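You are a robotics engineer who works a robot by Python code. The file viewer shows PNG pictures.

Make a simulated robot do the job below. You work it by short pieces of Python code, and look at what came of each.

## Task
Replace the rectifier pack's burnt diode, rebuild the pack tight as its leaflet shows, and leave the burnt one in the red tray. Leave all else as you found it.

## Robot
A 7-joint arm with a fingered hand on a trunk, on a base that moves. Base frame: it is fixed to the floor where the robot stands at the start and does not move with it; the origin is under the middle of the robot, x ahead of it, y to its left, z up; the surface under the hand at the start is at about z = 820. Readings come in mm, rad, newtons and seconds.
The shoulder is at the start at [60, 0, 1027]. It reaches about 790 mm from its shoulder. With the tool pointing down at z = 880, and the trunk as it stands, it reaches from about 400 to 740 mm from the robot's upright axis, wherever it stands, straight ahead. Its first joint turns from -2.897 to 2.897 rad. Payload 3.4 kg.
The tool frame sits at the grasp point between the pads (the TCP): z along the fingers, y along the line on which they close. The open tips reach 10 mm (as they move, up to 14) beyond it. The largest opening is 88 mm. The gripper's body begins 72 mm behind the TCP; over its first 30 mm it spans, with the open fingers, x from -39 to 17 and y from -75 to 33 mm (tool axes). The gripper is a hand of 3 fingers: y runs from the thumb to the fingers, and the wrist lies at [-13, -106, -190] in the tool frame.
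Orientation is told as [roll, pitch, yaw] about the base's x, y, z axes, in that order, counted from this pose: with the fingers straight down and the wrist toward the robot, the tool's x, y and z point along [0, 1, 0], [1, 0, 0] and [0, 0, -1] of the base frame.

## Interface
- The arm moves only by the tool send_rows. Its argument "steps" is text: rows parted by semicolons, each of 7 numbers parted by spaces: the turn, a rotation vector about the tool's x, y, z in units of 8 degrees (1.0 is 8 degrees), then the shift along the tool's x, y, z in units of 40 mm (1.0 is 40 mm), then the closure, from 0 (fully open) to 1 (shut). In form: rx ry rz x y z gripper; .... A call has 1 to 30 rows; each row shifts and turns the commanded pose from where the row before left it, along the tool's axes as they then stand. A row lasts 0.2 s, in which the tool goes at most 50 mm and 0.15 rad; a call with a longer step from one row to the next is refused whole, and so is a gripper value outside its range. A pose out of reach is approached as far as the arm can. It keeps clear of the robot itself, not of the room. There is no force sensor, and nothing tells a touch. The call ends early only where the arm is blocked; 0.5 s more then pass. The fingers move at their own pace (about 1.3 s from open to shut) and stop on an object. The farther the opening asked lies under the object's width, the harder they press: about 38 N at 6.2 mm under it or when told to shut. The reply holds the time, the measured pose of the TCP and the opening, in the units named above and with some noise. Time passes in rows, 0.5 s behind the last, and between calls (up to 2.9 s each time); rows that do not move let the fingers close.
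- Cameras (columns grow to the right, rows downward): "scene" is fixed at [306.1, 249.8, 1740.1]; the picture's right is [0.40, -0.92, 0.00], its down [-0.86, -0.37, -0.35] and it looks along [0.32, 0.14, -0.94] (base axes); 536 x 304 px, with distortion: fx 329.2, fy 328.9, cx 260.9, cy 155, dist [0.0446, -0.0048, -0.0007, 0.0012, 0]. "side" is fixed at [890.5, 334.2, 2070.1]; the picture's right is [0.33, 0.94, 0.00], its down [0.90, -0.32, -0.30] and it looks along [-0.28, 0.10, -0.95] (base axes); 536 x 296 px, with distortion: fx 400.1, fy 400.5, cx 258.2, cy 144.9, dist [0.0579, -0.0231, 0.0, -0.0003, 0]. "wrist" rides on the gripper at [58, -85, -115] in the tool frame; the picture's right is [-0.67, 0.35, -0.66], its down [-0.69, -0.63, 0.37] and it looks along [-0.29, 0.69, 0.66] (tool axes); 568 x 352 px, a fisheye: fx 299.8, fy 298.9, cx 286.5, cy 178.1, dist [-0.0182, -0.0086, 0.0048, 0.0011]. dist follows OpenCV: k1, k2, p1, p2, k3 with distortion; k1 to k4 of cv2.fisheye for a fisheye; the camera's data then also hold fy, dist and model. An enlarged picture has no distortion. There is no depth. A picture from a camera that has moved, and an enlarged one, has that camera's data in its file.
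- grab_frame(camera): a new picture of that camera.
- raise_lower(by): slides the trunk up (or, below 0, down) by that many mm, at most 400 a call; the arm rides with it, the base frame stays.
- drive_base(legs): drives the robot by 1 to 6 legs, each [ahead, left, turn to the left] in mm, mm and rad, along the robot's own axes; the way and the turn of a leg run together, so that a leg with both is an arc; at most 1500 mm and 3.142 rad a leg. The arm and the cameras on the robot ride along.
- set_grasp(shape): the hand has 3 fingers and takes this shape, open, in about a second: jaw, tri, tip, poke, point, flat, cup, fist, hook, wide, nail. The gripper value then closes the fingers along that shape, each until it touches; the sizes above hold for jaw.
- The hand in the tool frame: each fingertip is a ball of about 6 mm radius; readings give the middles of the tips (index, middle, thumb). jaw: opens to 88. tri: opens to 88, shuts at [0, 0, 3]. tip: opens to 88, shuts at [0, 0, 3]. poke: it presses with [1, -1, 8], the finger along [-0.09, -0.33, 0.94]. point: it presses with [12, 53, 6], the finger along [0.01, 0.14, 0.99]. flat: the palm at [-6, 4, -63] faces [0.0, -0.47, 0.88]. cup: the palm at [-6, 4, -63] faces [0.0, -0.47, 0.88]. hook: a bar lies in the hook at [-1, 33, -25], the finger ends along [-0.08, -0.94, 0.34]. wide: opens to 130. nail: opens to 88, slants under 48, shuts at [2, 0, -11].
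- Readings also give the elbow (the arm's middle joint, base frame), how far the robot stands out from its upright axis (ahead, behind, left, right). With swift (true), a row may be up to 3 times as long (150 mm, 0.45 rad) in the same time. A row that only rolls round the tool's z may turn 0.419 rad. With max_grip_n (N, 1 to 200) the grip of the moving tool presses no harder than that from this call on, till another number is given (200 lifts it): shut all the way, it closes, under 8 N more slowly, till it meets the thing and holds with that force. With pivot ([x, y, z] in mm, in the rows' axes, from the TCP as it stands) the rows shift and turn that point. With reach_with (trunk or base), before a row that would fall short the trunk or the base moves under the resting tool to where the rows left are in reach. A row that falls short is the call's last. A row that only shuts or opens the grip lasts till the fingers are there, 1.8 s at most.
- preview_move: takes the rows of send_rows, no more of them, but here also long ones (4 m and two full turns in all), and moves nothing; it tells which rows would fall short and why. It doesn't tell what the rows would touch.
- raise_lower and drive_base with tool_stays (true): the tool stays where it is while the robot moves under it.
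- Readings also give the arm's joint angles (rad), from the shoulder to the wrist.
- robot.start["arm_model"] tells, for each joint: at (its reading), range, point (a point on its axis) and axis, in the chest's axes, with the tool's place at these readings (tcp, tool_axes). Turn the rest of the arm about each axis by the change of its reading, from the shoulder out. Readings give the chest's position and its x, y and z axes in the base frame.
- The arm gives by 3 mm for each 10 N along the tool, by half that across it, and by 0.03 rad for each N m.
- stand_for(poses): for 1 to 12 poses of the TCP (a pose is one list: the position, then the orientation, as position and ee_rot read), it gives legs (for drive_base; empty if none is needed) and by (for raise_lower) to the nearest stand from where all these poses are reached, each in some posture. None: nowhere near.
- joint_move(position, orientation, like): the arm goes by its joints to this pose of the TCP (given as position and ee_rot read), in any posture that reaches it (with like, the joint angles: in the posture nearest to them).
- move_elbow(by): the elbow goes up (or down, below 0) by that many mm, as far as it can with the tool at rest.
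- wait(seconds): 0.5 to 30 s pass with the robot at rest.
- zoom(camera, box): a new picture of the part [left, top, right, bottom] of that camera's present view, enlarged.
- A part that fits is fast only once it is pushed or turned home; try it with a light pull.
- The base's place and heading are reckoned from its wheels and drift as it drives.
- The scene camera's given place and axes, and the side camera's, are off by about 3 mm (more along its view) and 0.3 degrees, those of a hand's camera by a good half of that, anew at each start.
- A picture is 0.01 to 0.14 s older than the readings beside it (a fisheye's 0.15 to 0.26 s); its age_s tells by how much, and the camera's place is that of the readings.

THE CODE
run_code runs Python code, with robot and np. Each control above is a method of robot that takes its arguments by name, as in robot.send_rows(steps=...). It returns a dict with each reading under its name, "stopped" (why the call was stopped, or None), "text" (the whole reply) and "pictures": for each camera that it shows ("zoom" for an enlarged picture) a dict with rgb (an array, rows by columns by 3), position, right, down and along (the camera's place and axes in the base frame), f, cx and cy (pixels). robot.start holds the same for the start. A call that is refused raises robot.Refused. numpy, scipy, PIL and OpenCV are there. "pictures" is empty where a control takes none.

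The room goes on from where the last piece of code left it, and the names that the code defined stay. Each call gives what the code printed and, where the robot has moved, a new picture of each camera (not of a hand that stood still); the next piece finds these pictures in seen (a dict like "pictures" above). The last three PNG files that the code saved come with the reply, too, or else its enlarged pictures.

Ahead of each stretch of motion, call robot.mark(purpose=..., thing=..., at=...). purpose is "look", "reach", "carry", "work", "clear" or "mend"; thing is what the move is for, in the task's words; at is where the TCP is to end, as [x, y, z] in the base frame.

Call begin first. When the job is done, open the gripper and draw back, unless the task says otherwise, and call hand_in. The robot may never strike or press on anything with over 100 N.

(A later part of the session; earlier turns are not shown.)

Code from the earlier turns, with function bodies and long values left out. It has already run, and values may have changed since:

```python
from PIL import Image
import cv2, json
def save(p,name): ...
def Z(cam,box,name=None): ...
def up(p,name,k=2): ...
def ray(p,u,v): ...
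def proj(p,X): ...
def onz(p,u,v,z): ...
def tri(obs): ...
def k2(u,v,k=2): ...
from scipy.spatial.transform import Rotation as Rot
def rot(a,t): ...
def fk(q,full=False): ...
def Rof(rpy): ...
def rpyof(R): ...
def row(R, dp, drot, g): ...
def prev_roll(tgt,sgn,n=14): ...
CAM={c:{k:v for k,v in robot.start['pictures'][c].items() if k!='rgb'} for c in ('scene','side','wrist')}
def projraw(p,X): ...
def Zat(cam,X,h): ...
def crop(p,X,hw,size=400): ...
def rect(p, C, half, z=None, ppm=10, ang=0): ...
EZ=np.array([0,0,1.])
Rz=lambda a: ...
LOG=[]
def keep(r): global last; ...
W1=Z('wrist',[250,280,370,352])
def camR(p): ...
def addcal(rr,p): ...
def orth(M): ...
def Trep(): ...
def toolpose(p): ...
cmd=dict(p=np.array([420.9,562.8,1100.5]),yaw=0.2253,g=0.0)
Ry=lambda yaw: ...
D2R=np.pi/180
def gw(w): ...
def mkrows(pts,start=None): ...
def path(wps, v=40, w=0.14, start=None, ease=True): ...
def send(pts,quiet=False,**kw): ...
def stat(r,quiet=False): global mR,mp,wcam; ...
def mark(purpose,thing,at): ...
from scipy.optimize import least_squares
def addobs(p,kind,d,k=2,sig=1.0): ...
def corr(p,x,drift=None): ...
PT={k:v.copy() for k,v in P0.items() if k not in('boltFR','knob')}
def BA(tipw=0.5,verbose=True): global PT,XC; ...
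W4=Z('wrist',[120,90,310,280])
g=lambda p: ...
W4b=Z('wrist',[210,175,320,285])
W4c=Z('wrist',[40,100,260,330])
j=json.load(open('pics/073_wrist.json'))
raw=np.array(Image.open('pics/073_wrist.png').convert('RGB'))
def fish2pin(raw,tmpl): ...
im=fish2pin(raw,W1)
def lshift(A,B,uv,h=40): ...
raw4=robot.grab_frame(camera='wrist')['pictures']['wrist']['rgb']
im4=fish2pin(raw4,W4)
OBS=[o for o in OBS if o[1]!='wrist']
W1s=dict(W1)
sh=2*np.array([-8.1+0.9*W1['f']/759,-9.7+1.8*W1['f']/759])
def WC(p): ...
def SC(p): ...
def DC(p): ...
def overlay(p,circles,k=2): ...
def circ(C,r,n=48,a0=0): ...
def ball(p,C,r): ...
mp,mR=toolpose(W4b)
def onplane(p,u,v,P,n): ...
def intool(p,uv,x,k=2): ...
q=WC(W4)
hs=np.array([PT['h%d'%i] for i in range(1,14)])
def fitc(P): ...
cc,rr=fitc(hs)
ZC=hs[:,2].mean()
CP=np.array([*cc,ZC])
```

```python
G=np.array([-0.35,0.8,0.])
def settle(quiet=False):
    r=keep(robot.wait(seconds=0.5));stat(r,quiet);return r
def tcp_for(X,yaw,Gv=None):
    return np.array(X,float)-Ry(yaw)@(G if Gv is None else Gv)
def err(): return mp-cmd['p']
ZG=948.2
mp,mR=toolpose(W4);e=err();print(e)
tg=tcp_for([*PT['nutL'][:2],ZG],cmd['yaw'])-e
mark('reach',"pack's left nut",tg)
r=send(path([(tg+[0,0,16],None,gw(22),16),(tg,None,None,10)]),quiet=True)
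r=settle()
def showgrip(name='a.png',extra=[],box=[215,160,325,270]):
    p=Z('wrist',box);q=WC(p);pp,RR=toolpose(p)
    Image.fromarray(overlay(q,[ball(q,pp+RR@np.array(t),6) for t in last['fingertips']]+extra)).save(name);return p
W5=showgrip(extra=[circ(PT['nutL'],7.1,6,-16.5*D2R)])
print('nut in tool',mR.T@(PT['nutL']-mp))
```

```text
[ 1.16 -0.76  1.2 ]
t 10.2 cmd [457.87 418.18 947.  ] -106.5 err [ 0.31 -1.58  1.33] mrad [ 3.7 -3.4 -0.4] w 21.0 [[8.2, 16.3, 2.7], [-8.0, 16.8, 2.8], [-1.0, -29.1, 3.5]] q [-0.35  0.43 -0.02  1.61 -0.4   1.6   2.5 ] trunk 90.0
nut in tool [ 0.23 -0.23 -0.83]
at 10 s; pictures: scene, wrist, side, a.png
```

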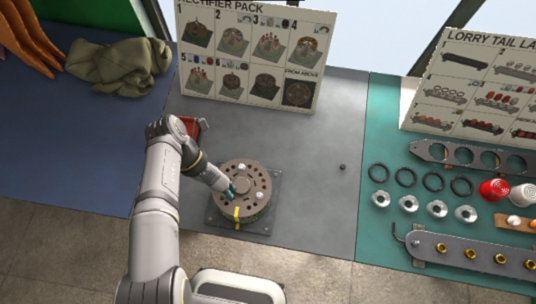

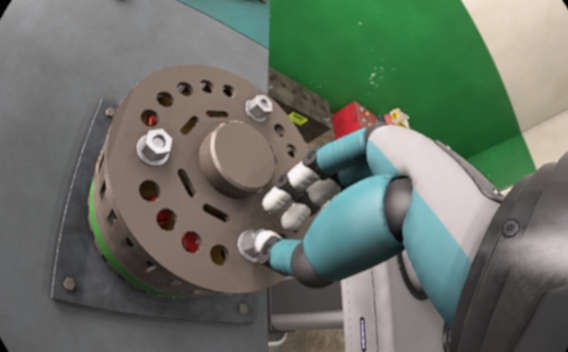

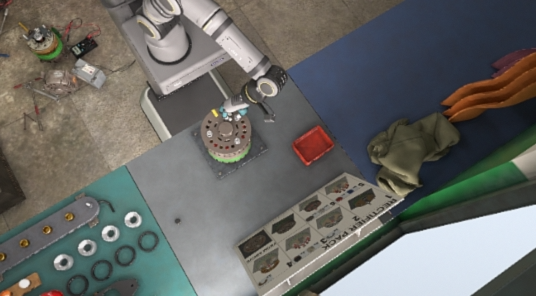

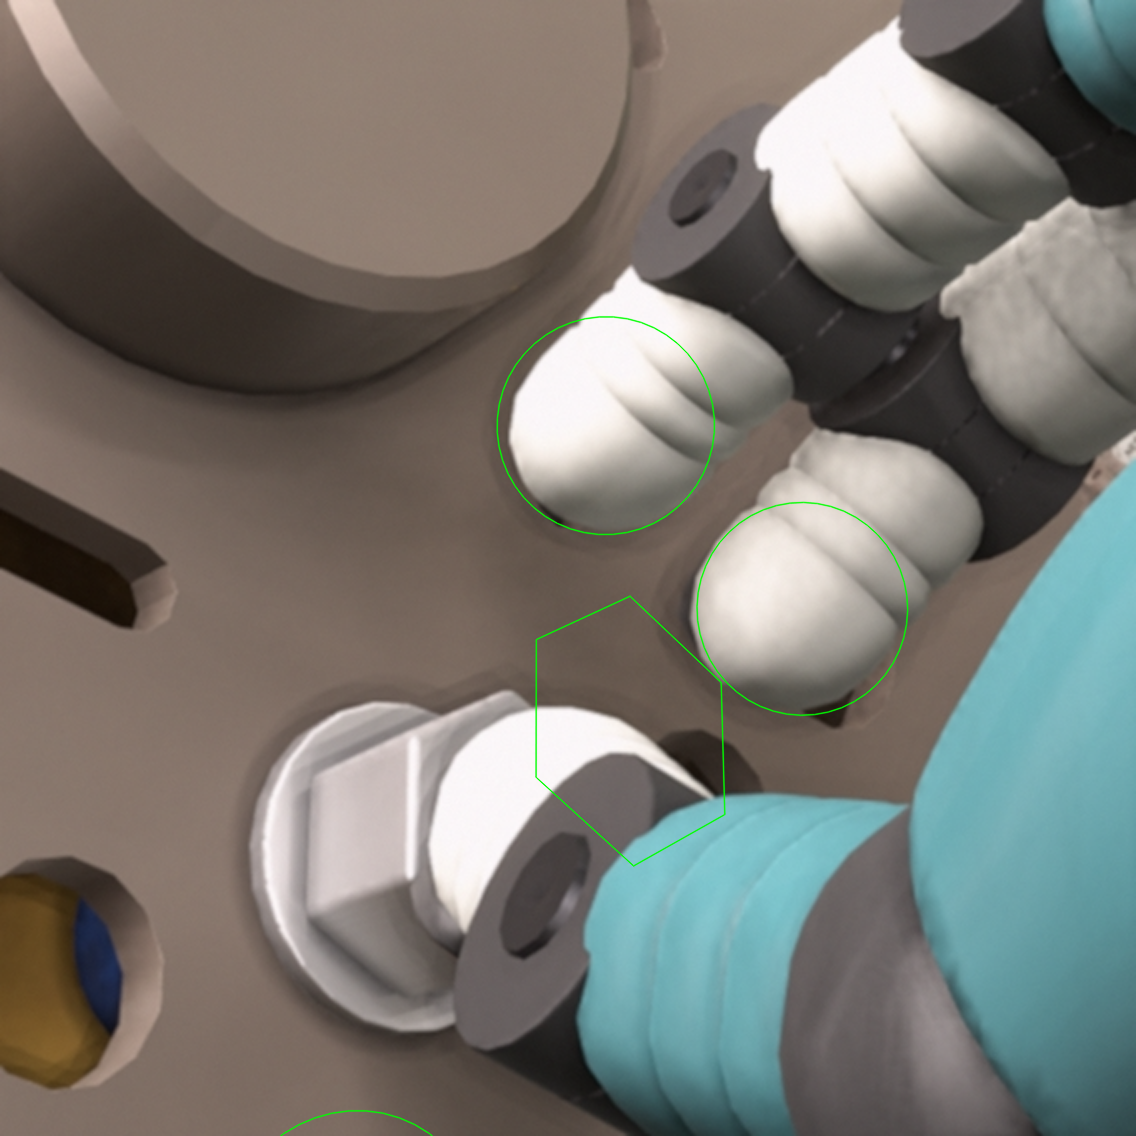

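```python
print(W5['age_s'])
for l in LOG[-2:]:print(l['t'],l['position'],l['mp'],l['width'],l['fingertips'],l['joint angles'])
r=settle();print(r['text'])
W5=showgrip(extra=[circ(PT['nutL'],7.1,6,-16.5*D2R)])
print('nut in tool',mR.T@(PT['nutL']-mp))
p=Zat('scene',PT['nutL'],14);up(p,'b.png')
```

```text
0.21
9.7 [457.5, 414.0, 956.6] [457.62 413.93 955.9 ] 20.4 [[8.2, 16.3, 2.7], [-8.1, 16.1, 3.4], [1.0, -7.1, -1.3]] [-0.349, 0.415, -0.023, 1.611, -0.405, 1.616, 2.501]
10.2 [457.7, 416.5, 949.4] [458.17 416.6  948.32] 21.0 [[8.2, 16.3, 2.7], [-8.0, 16.8, 2.8], [-1.0, -29.1, 3.5]] [-0.349, 0.426, -0.023, 1.614, -0.401, 1.604, 2.503]
t 10.7 cmd [457.87 418.18 947.  ] -106.5 err [-0.22 -1.99  0.5 ] mrad [-0.3 -0.1 -1.2] w 19.2 [[6.6, 4.3, 0.5], [-9.0, 6.0, -0.7], [0.9, -11.4, 0.9]] q [-0.35  0.43 -0.02  1.62 -0.4   1.6   2.5 ] trunk 90.0
t: 10.7
position: [457.8, 417.6, 947.9]
ee_rot: [0.001, 0.0, -1.859]
width: 19.2
shape: tri
fingertips: [[6.6, 4.3, 0.5], [-9.0, 6.0, -0.7], [0.9, -11.4, 0.9]]
joint angles: [-0.349, 0.429, -0.023, 1.616, -0.403, 1.604, 2.503]
elbow: [229.7, 366.8, 1248.3]
trunk travel left (down, up): [-500.0, 90.0]
robot x, y, heading: [56.0, 277.6, 0.223]
stands out: [548.0, 277.0, 277.0, 268.0]
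chest position: [51.7, 280.2, 1026.8]
chest axes: [[0.9747, 0.2234, 0.0004], [-0.2234, 0.9747, -0.0004], [-0.0005, 0.0003, 1.0]]
nut in tool [ 0.62 -0.78 -1.66]
at 11 s; pictures: scene, wrist, side, a.png, b.png
```

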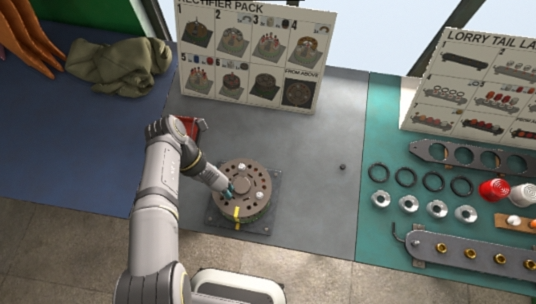

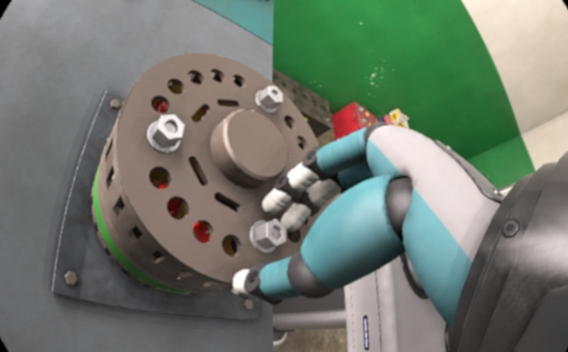

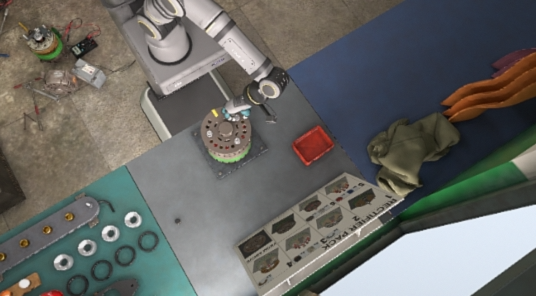

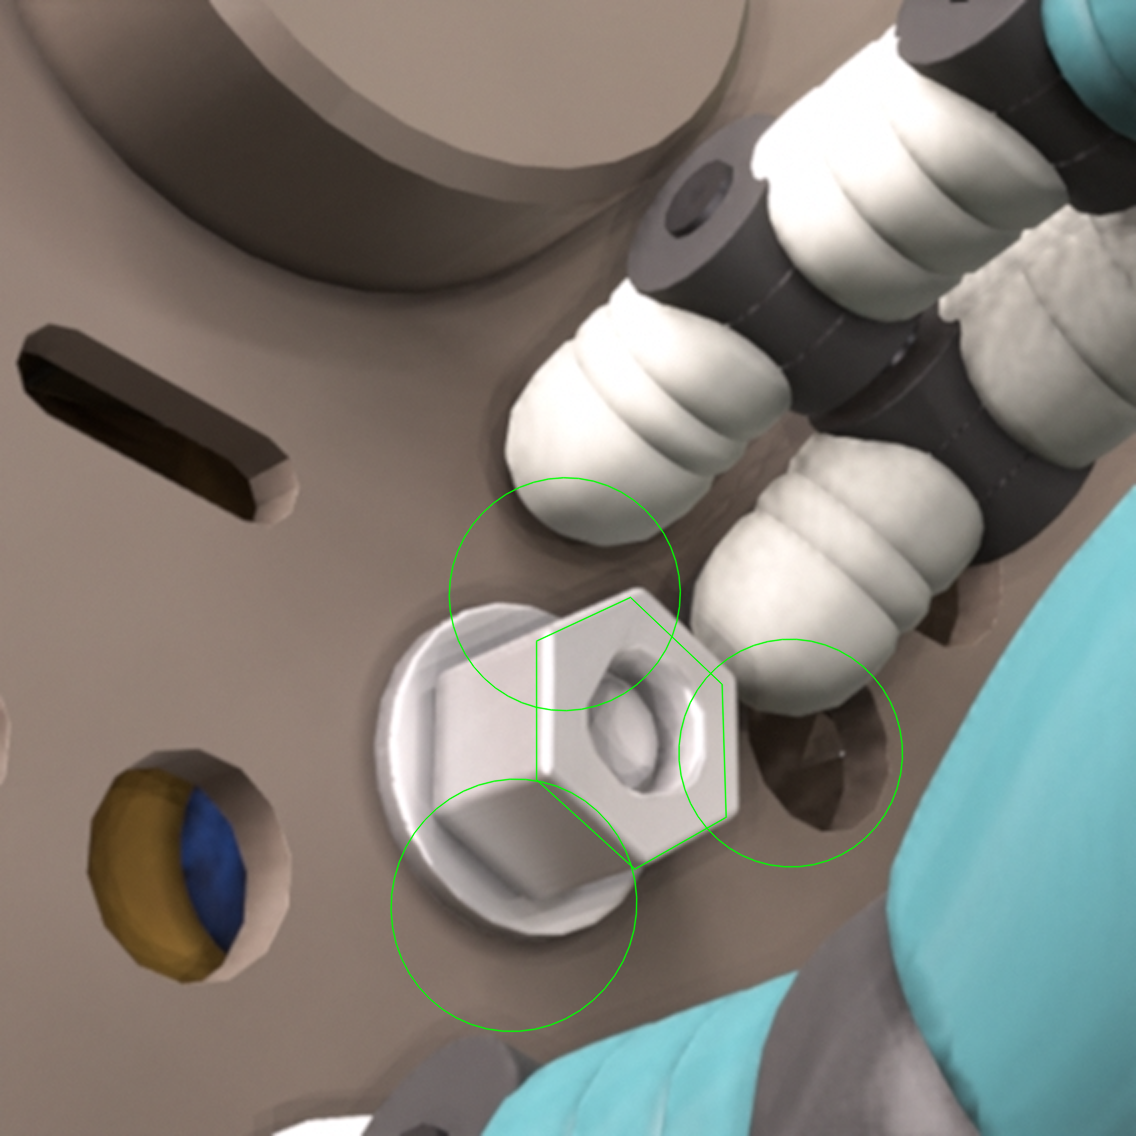

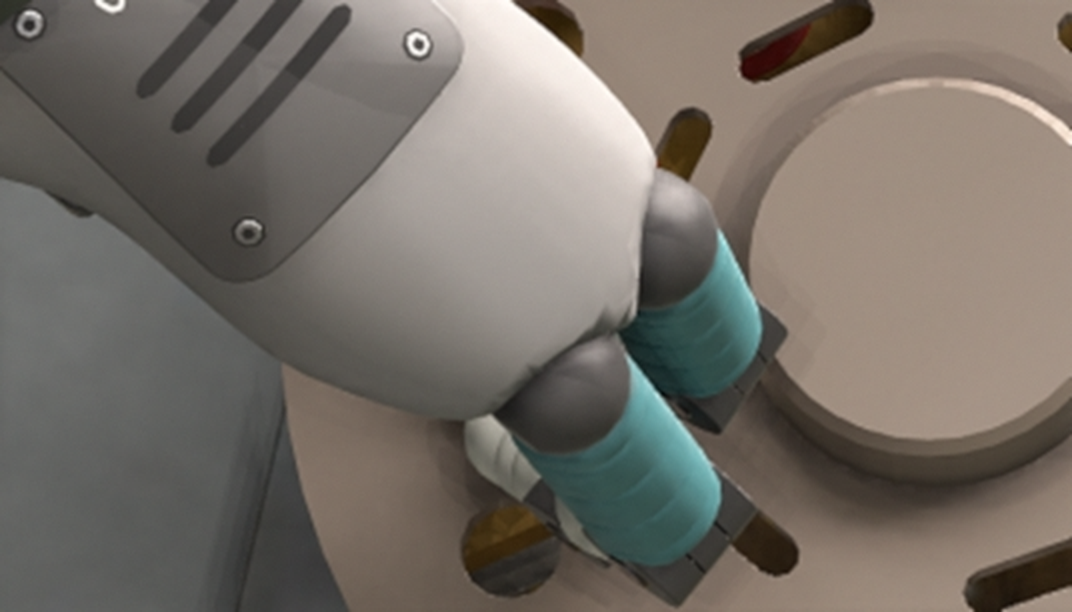

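```python
for i in range(3): r=settle()
W5=showgrip(extra=[circ(PT['nutL'],7.1,6,-16.5*D2R)])
print('nut in tool',mR.T@(PT['nutL']-mp))
```

```text
t 11.2 cmd [457.87 418.18 947.  ] -106.5 err [ 1.28 -1.46  0.65] mrad [-0.4 -0.4  0.6] w 21.7 [[8.1, 19.5, 3.9], [-7.2, 19.2, 4.0], [-0.2, -19.4, 3.4]] q [-0.35  0.43 -0.02  1.61 -0.4   1.61  2.5 ] trunk 90.0
t 11.7 cmd [457.87 418.18 947.  ] -106.5 err [ 1.12 -1.44  0.74] mrad [ 0.1 -0.9  0.5] w 21.2 [[7.4, 17.0, 3.3], [-6.7, 16.6, 4.1], [-0.4, -18.2, 3.0]] q [-0.35  0.43 -0.02  1.61 -0.4   1.6   2.5 ] trunk 90.0
t 12.2 cmd [457.87 418.18 947.  ] -106.5 err [ 1.13 -1.38  0.78] mrad [ 0.2 -1.   0.4] w 21.2 [[7.4, 17.0, 3.3], [-6.7, 16.6, 4.1], [-0.4, -18.2, 3.0]] q [-0.35  0.43 -0.02  1.61 -0.4   1.6   2.5 ] trunk 90.0
nut in tool [-0.5   0.19 -1.38]
at 12 s; pictures: scene, wrist, side, a.png
```

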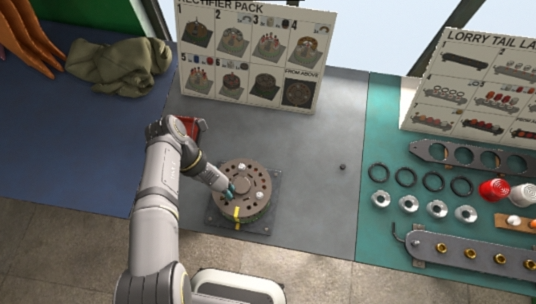

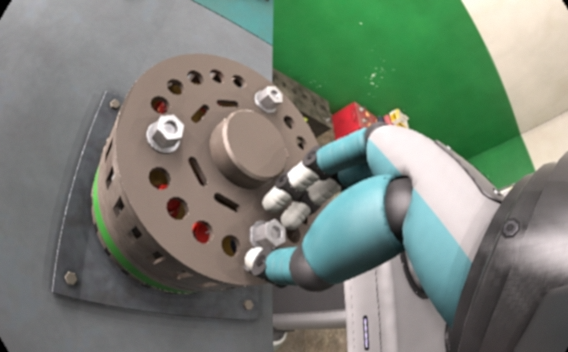

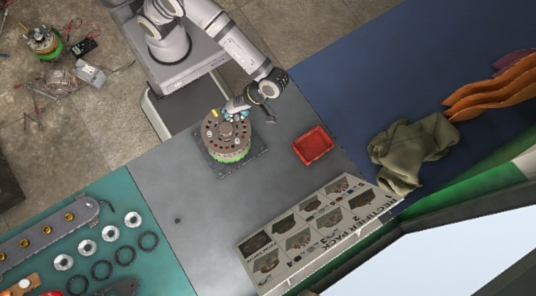

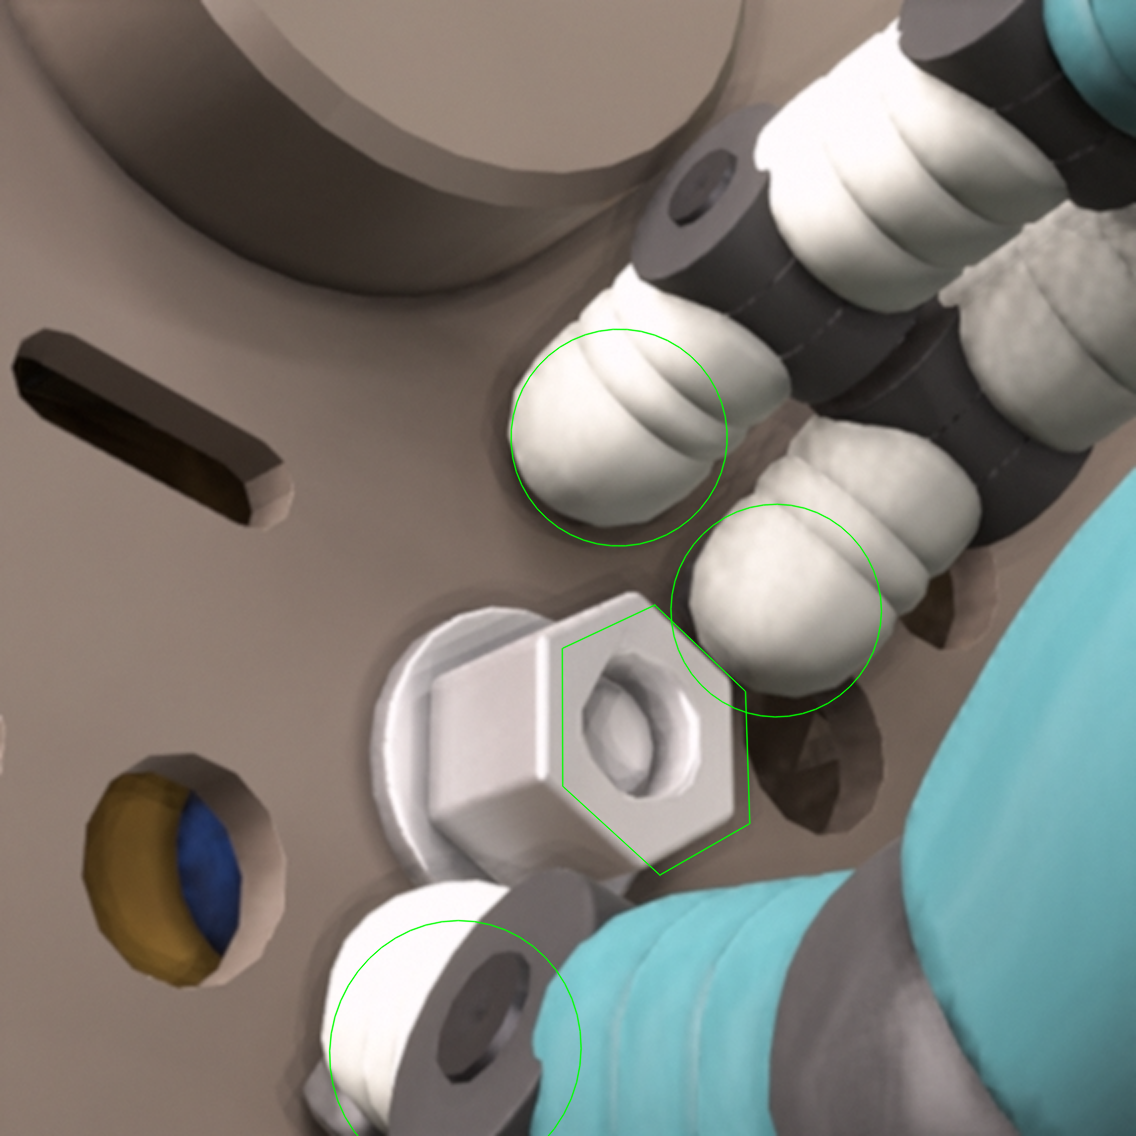

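```python
mark('work',"pack's left nut",cmd['p'])
r=send([(cmd['p'],cmd['yaw'],1.0)])
r=settle()
W6=showgrip(extra=[circ(PT['nutL'],7.1,6,-16.5*D2R)])
print('nut in tool',mR.T@(PT['nutL']-mp))
```

```text
t 13.0 cmd [457.87 418.18 947.  ] -106.5 err [ 0.99 -1.59  1.21] mrad [ 0.  -1.4  0.5] w 1.3 [[7.7, 5.8, 4.2], [-6.9, 7.8, 4.2], [-1.3, -11.2, 3.3]] q [-0.35  0.43 -0.02  1.61 -0.4   1.61  2.5 ] trunk 90.0
t 13.6 cmd [457.87 418.18 947.  ] -106.5 err [ 2.34  1.39 -0.6 ] mrad [ 1.6 -2.9  0.2] w 0.0 [[6.6, -0.6, 1.9], [-9.1, 2.8, 1.3], [-3.8, -3.2, 0.9]] q [-0.35  0.43 -0.02  1.61 -0.4   1.6   2.5 ] trunk 90.0
nut in tool [-0.88  3.18 -2.77]
at 14 s; pictures: scene, wrist, side, a.png
```

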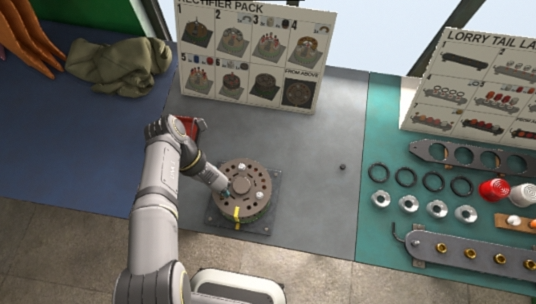

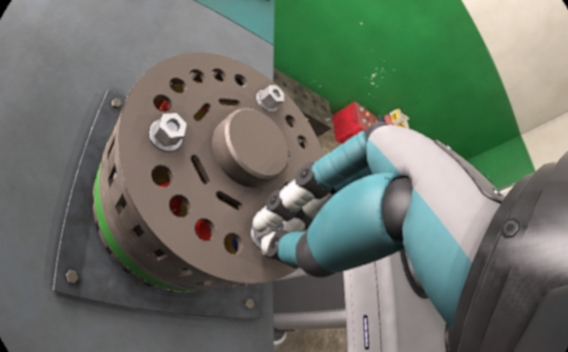

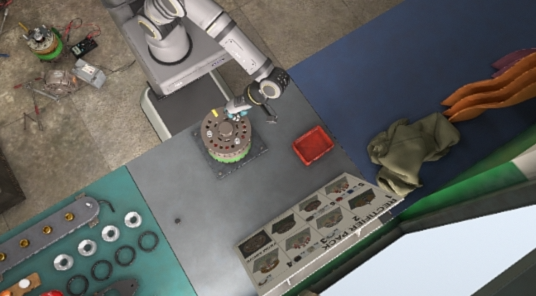

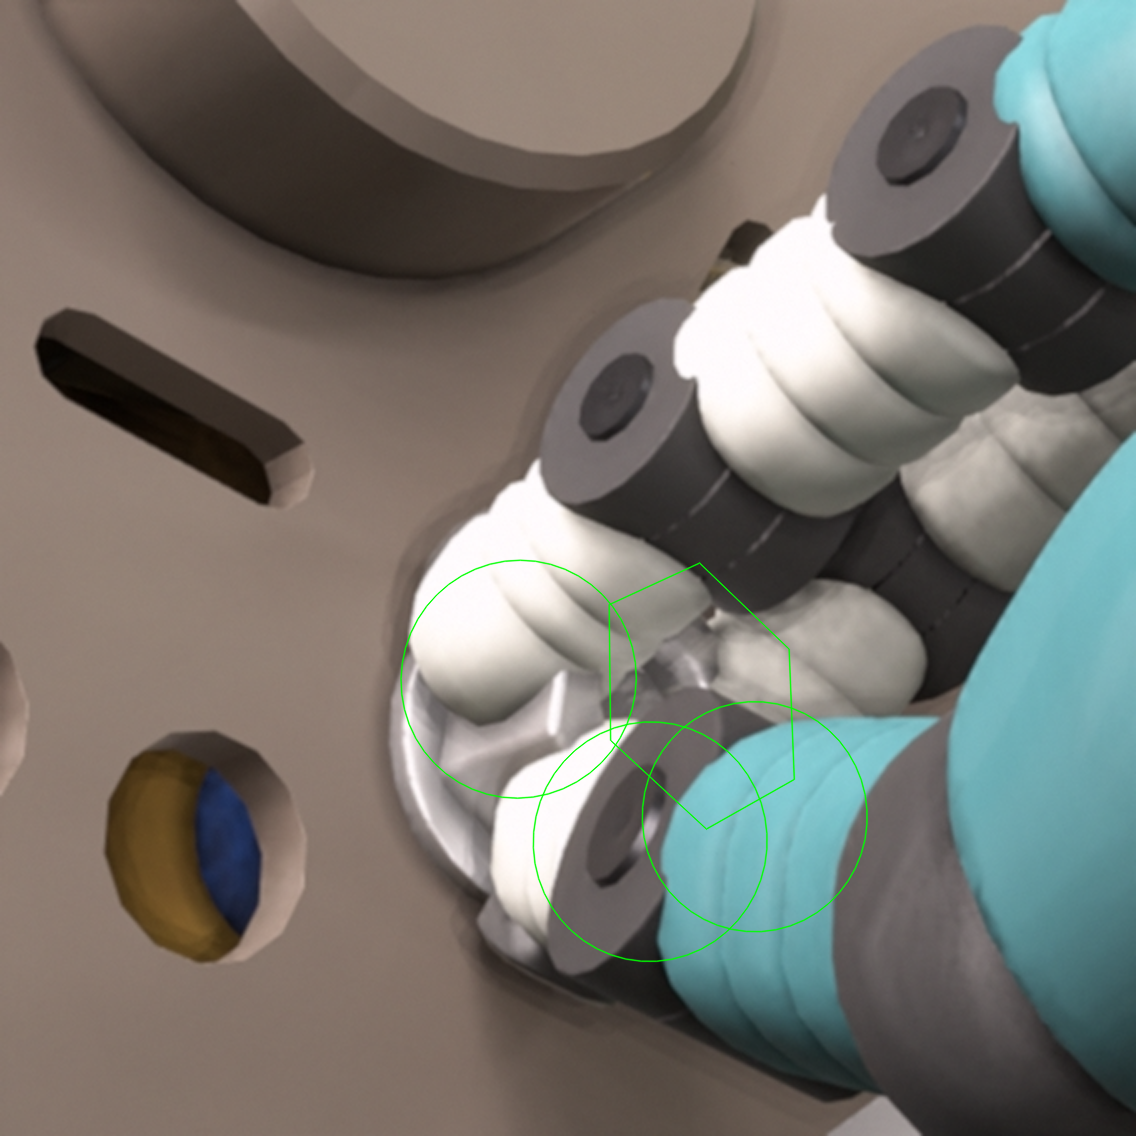

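```python
r=settle()
W6=showgrip(extra=[circ(PT['nutL'],7.1,6,-16.5*D2R)],box=[235,195,305,265])
print('nut in tool',mR.T@(PT['nutL']-mp))
p=Zat('side',PT['nutL'],14);up(p,'b.png')
p=Zat('scene',PT['nutL'],14);up(p,'c.png')
```

```text
t 14.1 cmd [457.87 418.18 947.  ] -106.5 err [ 2.47  1.34 -0.58] mrad [ 1.1 -1.9 -0.6] w 0.0 [[6.7, -1.6, 1.7], [-9.1, 2.8, 1.3], [-5.3, -2.6, -0.1]] q [-0.35  0.44 -0.02  1.61 -0.4   1.6   2.5 ] trunk 90.0
nut in tool [-1.01  3.18 -2.75]
at 14 s; pictures: scene, wrist, side, a.png, b.png, c.png
```

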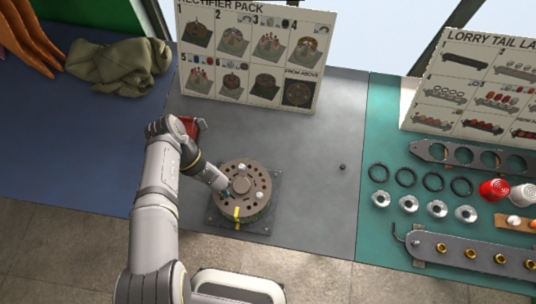

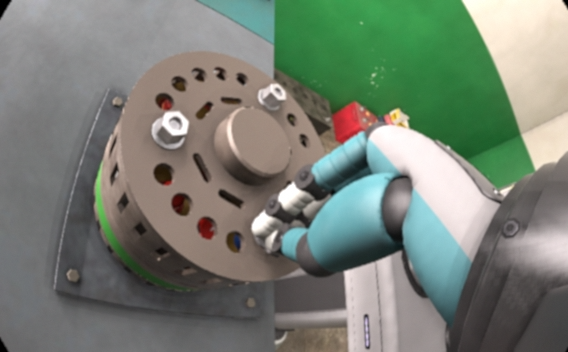

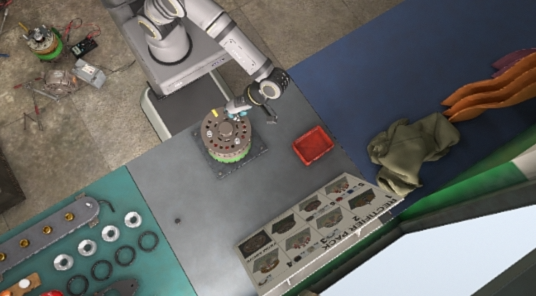

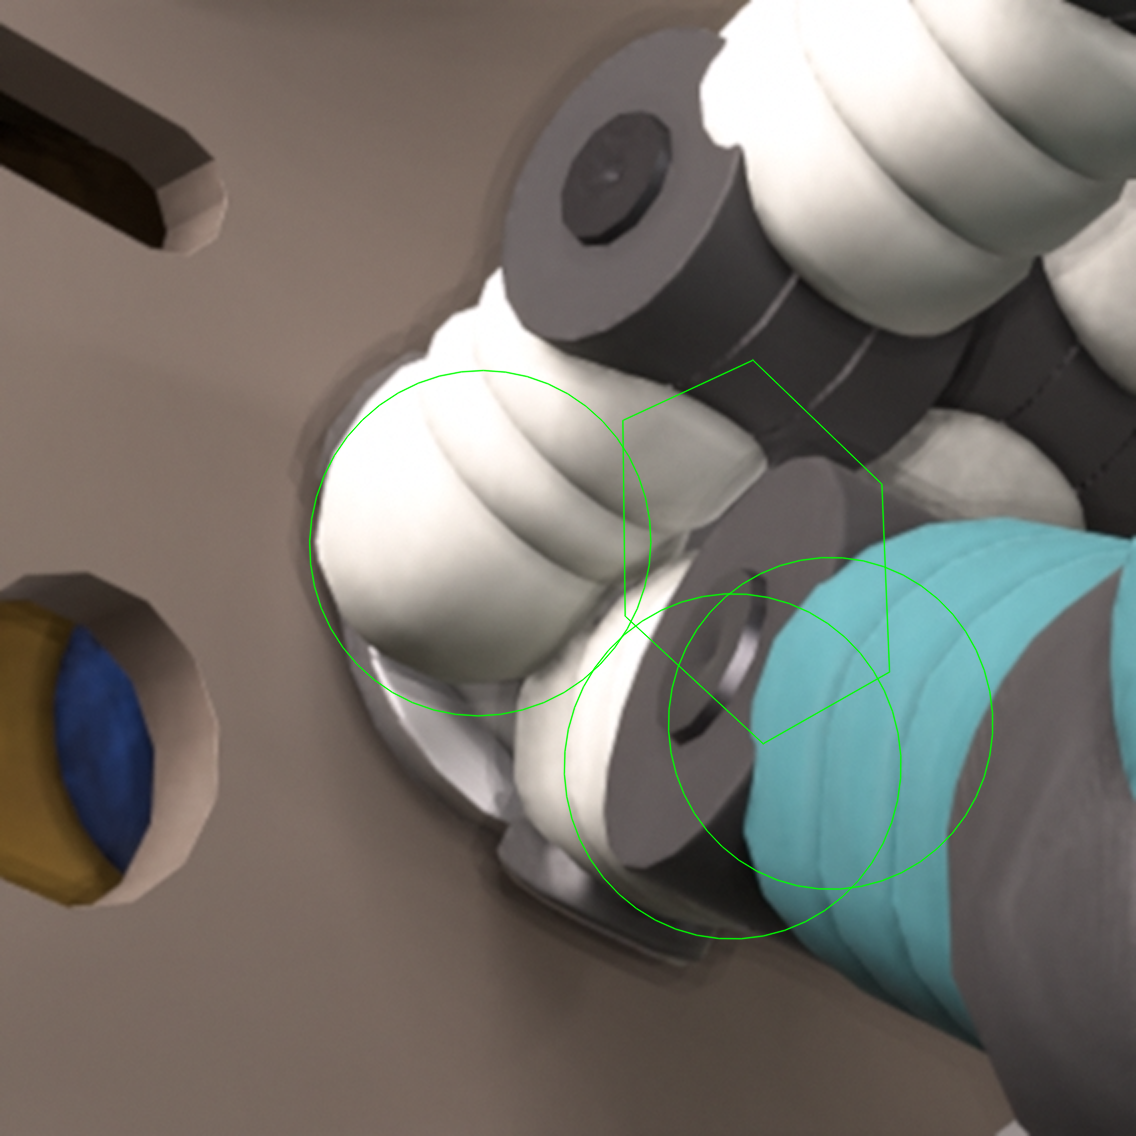

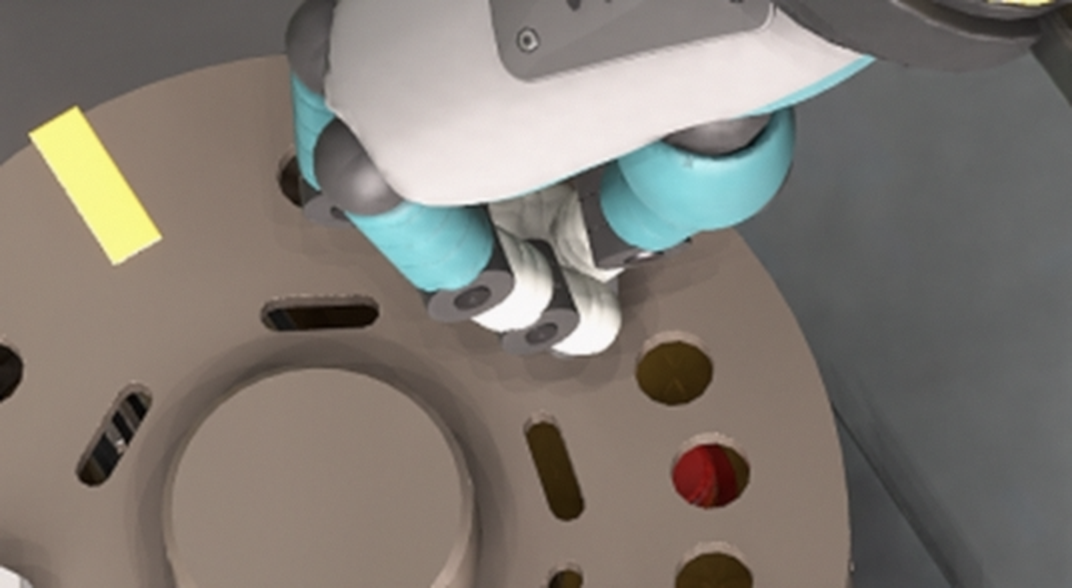

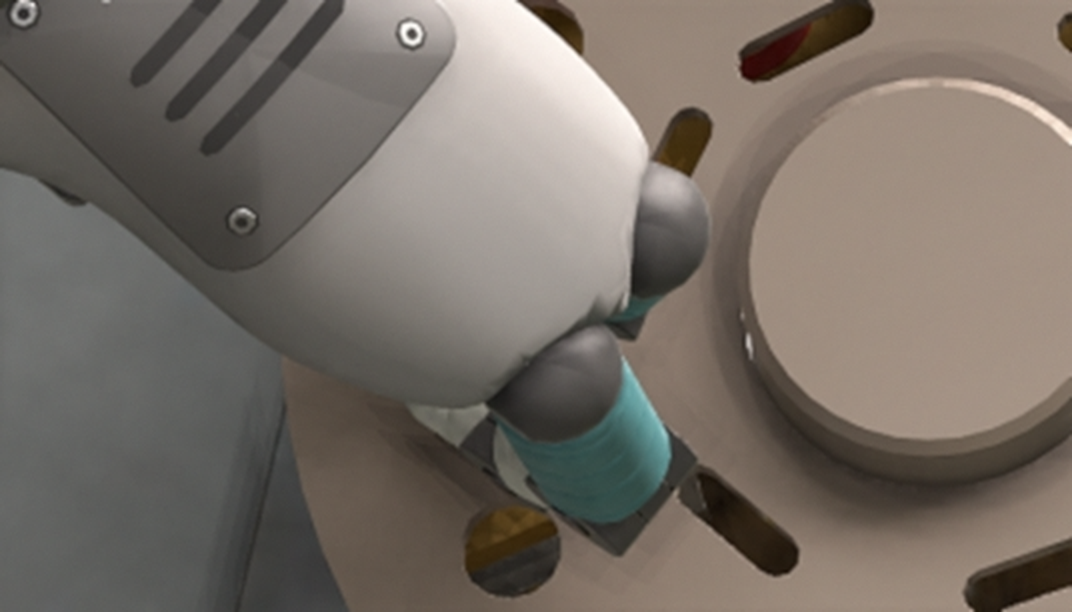

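```python
mark('mend',"pack's left nut",cmd['p']+[0,0,28])
r=send([(cmd['p'],cmd['yaw'],gw(25))])
r=send(path([(cmd['p']+[0,0,28],None,None,14)]))
r=keep(robot.set_grasp(shape='tip'));cmd['g']=0.0;stat(r)
r=send([(cmd['p'],cmd['yaw'],gw(26))])
r=settle()
W7=showgrip(extra=[circ(PT['nutL'],7.1,6,-16.5*D2R)],box=[205,160,335,290])
```

```text
t 15.2 cmd [457.87 418.18 947.  ] -106.5 err [ 1.58 -1.38  0.68] mrad [-0.8 -0.7 -1.1] w 26.9 [[7.0, 19.3, 3.7], [-7.4, 19.5, 3.9], [-0.1, -19.5, 1.7]] q [-0.35  0.43 -0.02  1.62 -0.4   1.6   2.5 ] trunk 90.0
t 16.5 cmd [457.87 418.18 975.  ] -106.5 err [ 0.6  -1.03  0.79] mrad [-0.2  1.2 -0.1] w 26.7 [[6.7, 18.7, 2.8], [-8.4, 19.0, 2.4], [0.2, -18.9, 3.0]] q [-0.35  0.4  -0.02  1.57 -0.4   1.68  2.47] trunk 90.0
t 17.4 cmd [457.87 418.18 975.  ] -106.5 err [ 0.57 -1.07  0.59] mrad [-0.3  1.1 -0.4] w 82.7 [[1.2, 48.9, 1.7], [-8.4, -3.5, -37.2], [0.3, -49.8, 1.5]] q [-0.35  0.4  -0.02  1.57 -0.4   1.68  2.47] trunk 90.0
t 19.2 cmd [457.87 418.18 975.  ] -106.5 err [ 0.57 -1.02  0.58] mrad [-0.3  0.9 -0.4] w 25.8 [[0.0, 18.4, 2.8], [-7.0, -3.1, -39.3], [0.9, -19.0, 1.5]] q [-0.35  0.4  -0.02  1.57 -0.4   1.68  2.47] trunk 90.0
t 19.7 cmd [457.87 418.18 975.  ] -106.5 err [ 0.56 -0.98  0.58] mrad [-0.3  0.8 -0.3] w 26.8 [[-0.4, 19.0, 2.6], [-7.0, -3.1, -39.3], [0.3, -19.8, 1.8]] q [-0.35  0.4  -0.02  1.57 -0.4   1.68  2.47] trunk 90.0
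at 20 s; pictures: scene, wrist, side, a.png
```

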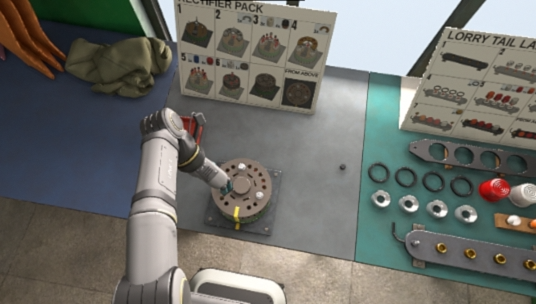

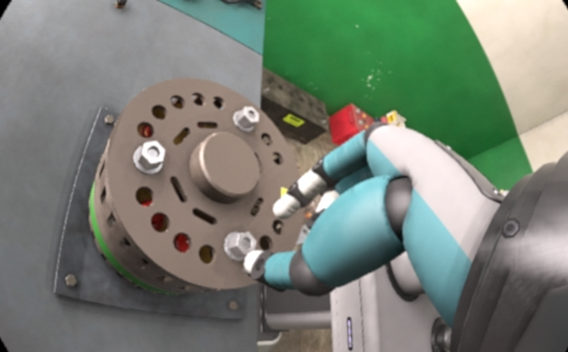

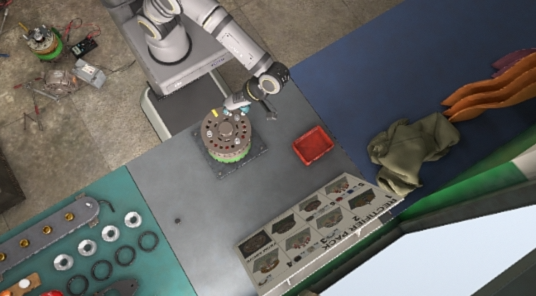

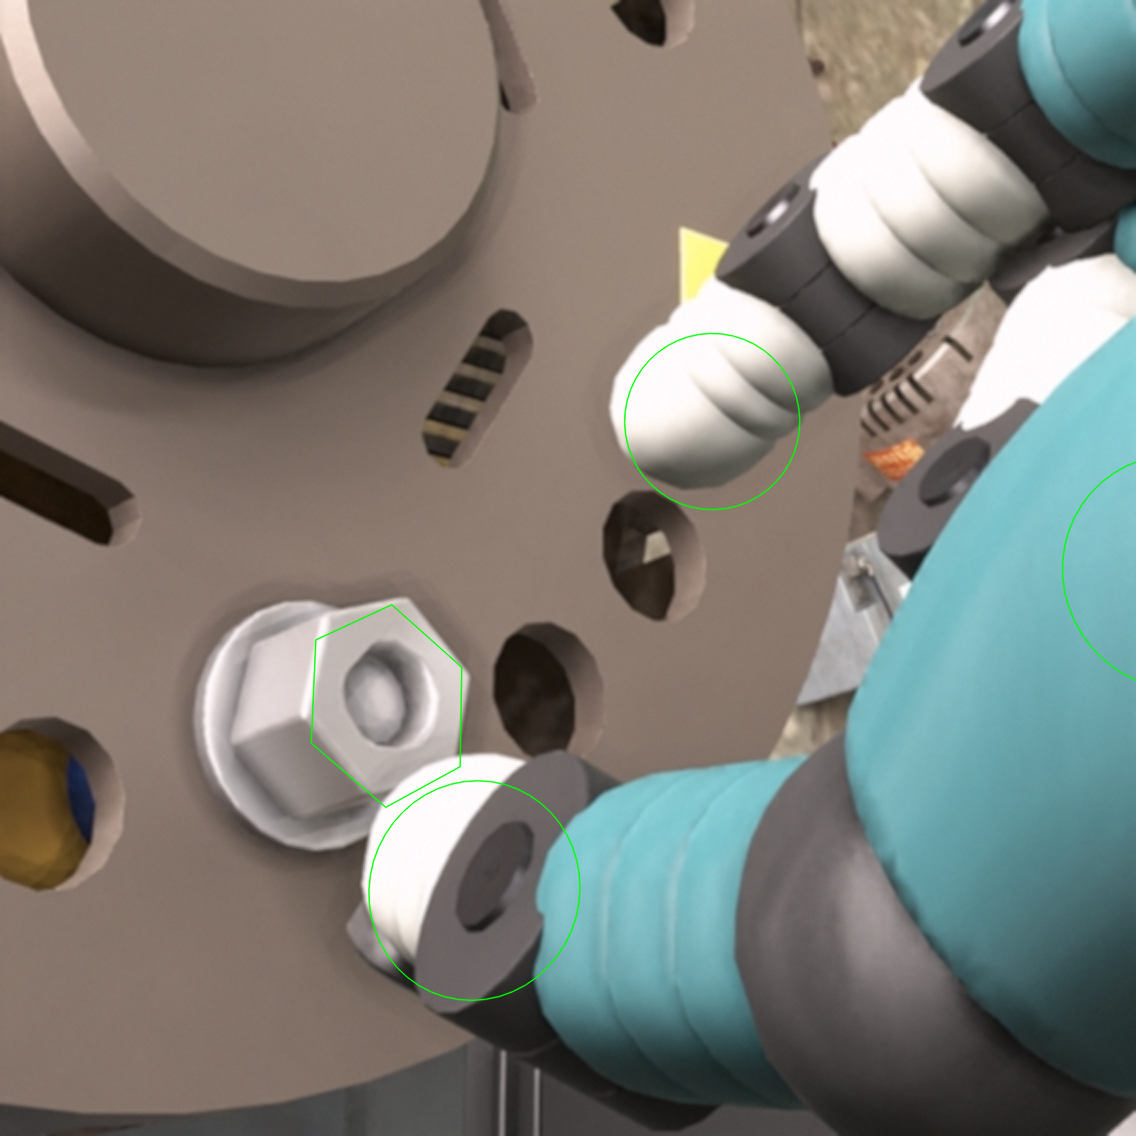

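```python
from scipy.ndimage import map_coordinates, gaussian_filter
def edgefit(p,model,x0,ranges=(8,4,2.5,2),sig=1.0,minG=2.0,prior=None,verbose=False):
    # model(x)-> (pts Nx3, tangents Nx3); pulls projected points onto colour edges
    img=np.stack([gaussian_filter(p['rgb'][...,c].astype(float),sig) for c in range(3)],-1);H,W=img.shape[:2]
    x=np.array(x0,float)
    for rg in ranges:
        P,T=model(x);uv=proj(p,P);t=proj(p,P+0.05*T)-uv;t/=np.linalg.norm(t,axis=1)[:,None]+1e-12;n=np.c_[-t[:,1],t[:,0]]
        s=np.arange(-rg-0.5,rg+0.51,0.25);S=uv[:,None,:]+s[None,:,None]*n[:,None,:]
        ok=(S[...,0].min(1)>1)&(S[...,0].max(1)<W-2)&(S[...,1].min(1)>1)&(S[...,1].max(1)<H-2)
        I=np.stack([map_coordinates(img[...,c],[S[...,1],S[...,0]],order=1,mode='nearest') for c in range(3)],-1)
        g=np.linalg.norm(I[:,4:]-I[:,:-4],axis=-1)/np.sqrt(3);sc=s[2:-2]
        k=(g*np.exp(-0.5*(sc/rg)**2)).argmax(1);gm=g[np.arange(len(k)),k]
        for _ in range(6):
            kk=np.clip(k[:,None]+[-1,0,1],0,len(sc)-1);k=kk[np.arange(len(k)),g[np.arange(len(k))[:,None],kk].argmax(1)]
        ok&=(gm>minG)&(k>0)&(k<len(sc)-1)
        tgt=uv+sc[k][:,None]*n
        def f(x):
            r_=((proj(p,model(x)[0])-tgt)*n).sum(1)[ok]
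            return np.r_[r_,(x-np.array(x0))/prior] if prior is not None else r_
        so=least_squares(f,x,loss='cauchy',f_scale=max(0.5,rg/4));x=so.x
    res=so.fun[:ok.sum()]
    if verbose:print('edgefit',x,'n',ok.sum(),'/',len(ok),'inl',(np.abs(res)<1).sum(),'med',np.median(np.abs(res)).round(2))
    return x,(np.abs(res)<1).sum()
def circT(C,r,n=24,a0=0,a1=2*np.pi):
    t=a0+(np.arange(n)+0.5)*(a1-a0)/n;return np.array(C)+r*np.stack([np.cos(t),np.sin(t),0*t],1),np.stack([-np.sin(t),np.cos(t),0*t],1)
def cat(L): return np.vstack([l[0] for l in L]),np.vstack([l[1] for l in L])
COVER=cat([circT(h,5.5) for h in hs]+[circT(CP,75,120),circT(CP+[0,0,15],20.5,48)])
def rigid(M,c0):
    def m(x):
        R=Rot.from_rotvec(np.array(x[3:6])/1000).as_matrix() if len(x)>3 else np.eye(3)
        return (M[0]-c0)@R.T+c0+x[:3],M[1]@R.T
    return m
def truecam(p,M=None,c0=None,verbose=True,ranges=(8,4,2.5,2)):
    q=WC(p);M=COVER if M is None else M;c0=toolpose(p)[0] if c0 is None else c0
    x,n=edgefit(q,rigid(M,c0),np.zeros(6),prior=np.array([2,2,2,6,6,6.]),verbose=verbose,ranges=ranges)
    R=Rot.from_rotvec(x[3:6]/1000).as_matrix()
    q=dict(q);q['position']=R.T@(q['position']-c0-x[:3])+c0
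    for k in('right','down','along'):q[k]=R.T@q[k]
    pp,RR=toolpose(p);q['tp']=R.T@(pp-c0-x[:3])+c0;q['tR']=R.T@RR
    return q
for nm,p in dict(W4=W4,W5=W5,W6=W6,W7=W7).items():
    q=truecam(p);print(nm,q['tp']-toolpose(p)[0])
W7w=Z('wrist',[110,75,310,275]);q=truecam(W7w);print(q['tp'],q['tp']-toolpose(W7w)[0],cmd['p'])
q7=truecam(W7)
hx=np.array([onz(q7,*k2(*uv),949.2) for uv in [(407,598),(469,677),(301,717),(326,618)]]);print(hx)
d=hx-PT['nutL'];print(np.hypot(d[:,0],d[:,1]),np.degrees(np.arctan2(d[:,1],d[:,0]))%60)
```

```text
edgefit [ 0.03 -0.13 -0.26 -0.84 -1.23 -0.44] n 381 / 480 inl 336 med 0.49
W4 [-0.03  0.13  0.26]
edgefit [ 0.67 -0.64 -0.92  7.12  5.86 -1.12] n 64 / 480 inl 52 med 0.48
W5 [-0.68  0.65  0.91]
edgefit [ 2.6   1.22  2.75  0.4  -0.55 -6.92] n 21 / 480 inl 19 med 0.37
W6 [-2.59 -1.23 -2.74]
edgefit [-0.37 -1.36 -1.27 -2.52  3.99  1.22] n 108 / 480 inl 90 med 0.34
W7 [0.36 1.36 1.28]
edgefit [-0.14 -1.21 -0.89 -2.85  1.03 -1.05] n 405 / 480 inl 345 med 0.46
[458.57 418.4  976.46] [0.14 1.2  0.89] [457.87 418.18 975.  ]
edgefit [-0.37 -1.36 -1.27 -2.52  3.99  1.22] n 108 / 480 inl 90 med 0.34
[[458.76 409.68 949.2 ]
 [452.21 413.17 949.2 ]
 [464.62 421.14 949.2 ]
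 [464.69 413.77 949.2 ]]
[7.08 7.2  7.56 6.91] [32.45 29.86 35.4  34.43]
at 20 s; pictures: 137_zoom.png
```

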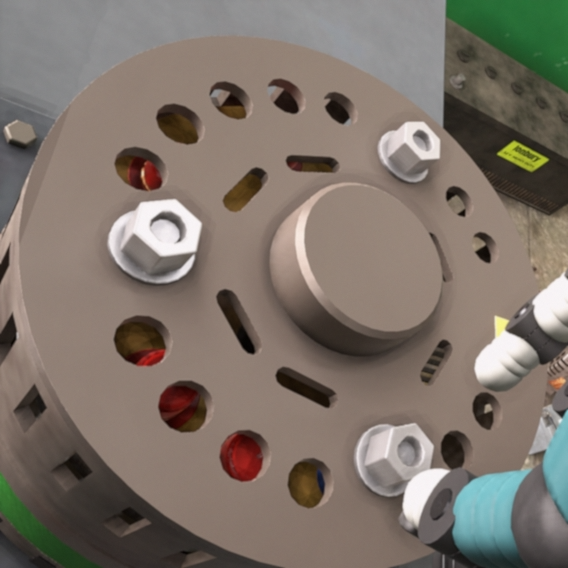

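```python
OFF=np.array([0.75,-0.4,1.55]);G=np.array([0.1,-0.3,0])
ZG=947.4
yaw=-117*D2R
tg=tcp_for([*PT['nutL'][:2],ZG],yaw)-OFF
mark('reach',"pack's left nut",tg)
r=send(path([(tg+[0,0,14],yaw,None,14),(tg,None,None,8)]))
mark('work',"pack's left nut",tg)
r=send([(cmd['p'],cmd['yaw'],1.0)],max_grip_n=18)
r=settle()
W8=showgrip(extra=[circ(PT['nutL'],7.1,6,33*D2R)],box=[225,185,315,275])
q=truecam(Z('wrist',[110,60,310,260]));print(q['tp'],q['tp']-cmd['p'])
```

```text
t 21.3 cmd [457.48 416.93 945.85] -117.0 err [ 0.19 -0.49  1.57] mrad [-4.1 -1.8 -0.9] w 26.7 [[-0.4, 19.0, 2.6], [-7.0, -3.1, -39.3], [0.3, -19.8, 1.8]] q [-0.34  0.48 -0.05  1.54 -0.32  1.67  2.62] trunk 90.0
t 22.7 cmd [457.48 416.93 945.85] -117.0 err [ 3.61 -0.87  1.84] mrad [ 0.9 -3.2 -0.3] w 0.0 [[1.2, 5.0, 4.1], [-7.0, -3.1, -39.3], [1.2, -9.4, 3.1]] q [-0.34  0.48 -0.05  1.54 -0.32  1.67  2.61] trunk 90.0
t 23.4 cmd [457.48 416.93 945.85] -117.0 err [ 2.47 -2.99  2.76] mrad [-4.  -3.3 -1. ] w 0.0 [[2.1, 3.5, 2.9], [-6.9, -3.1, -44.6], [2.1, -7.9, 2.8]] q [-0.34  0.48 -0.05  1.54 -0.32  1.67  2.61] trunk 90.0
edgefit [ 0.07 -1.48 -0.5  -4.54  1.18 -1.12] n 334 / 480 inl 258 med 0.58
[459.88 415.43 949.12] [ 2.4  -1.51  3.27]
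at 23 s; pictures: scene, wrist, side, a.png
```

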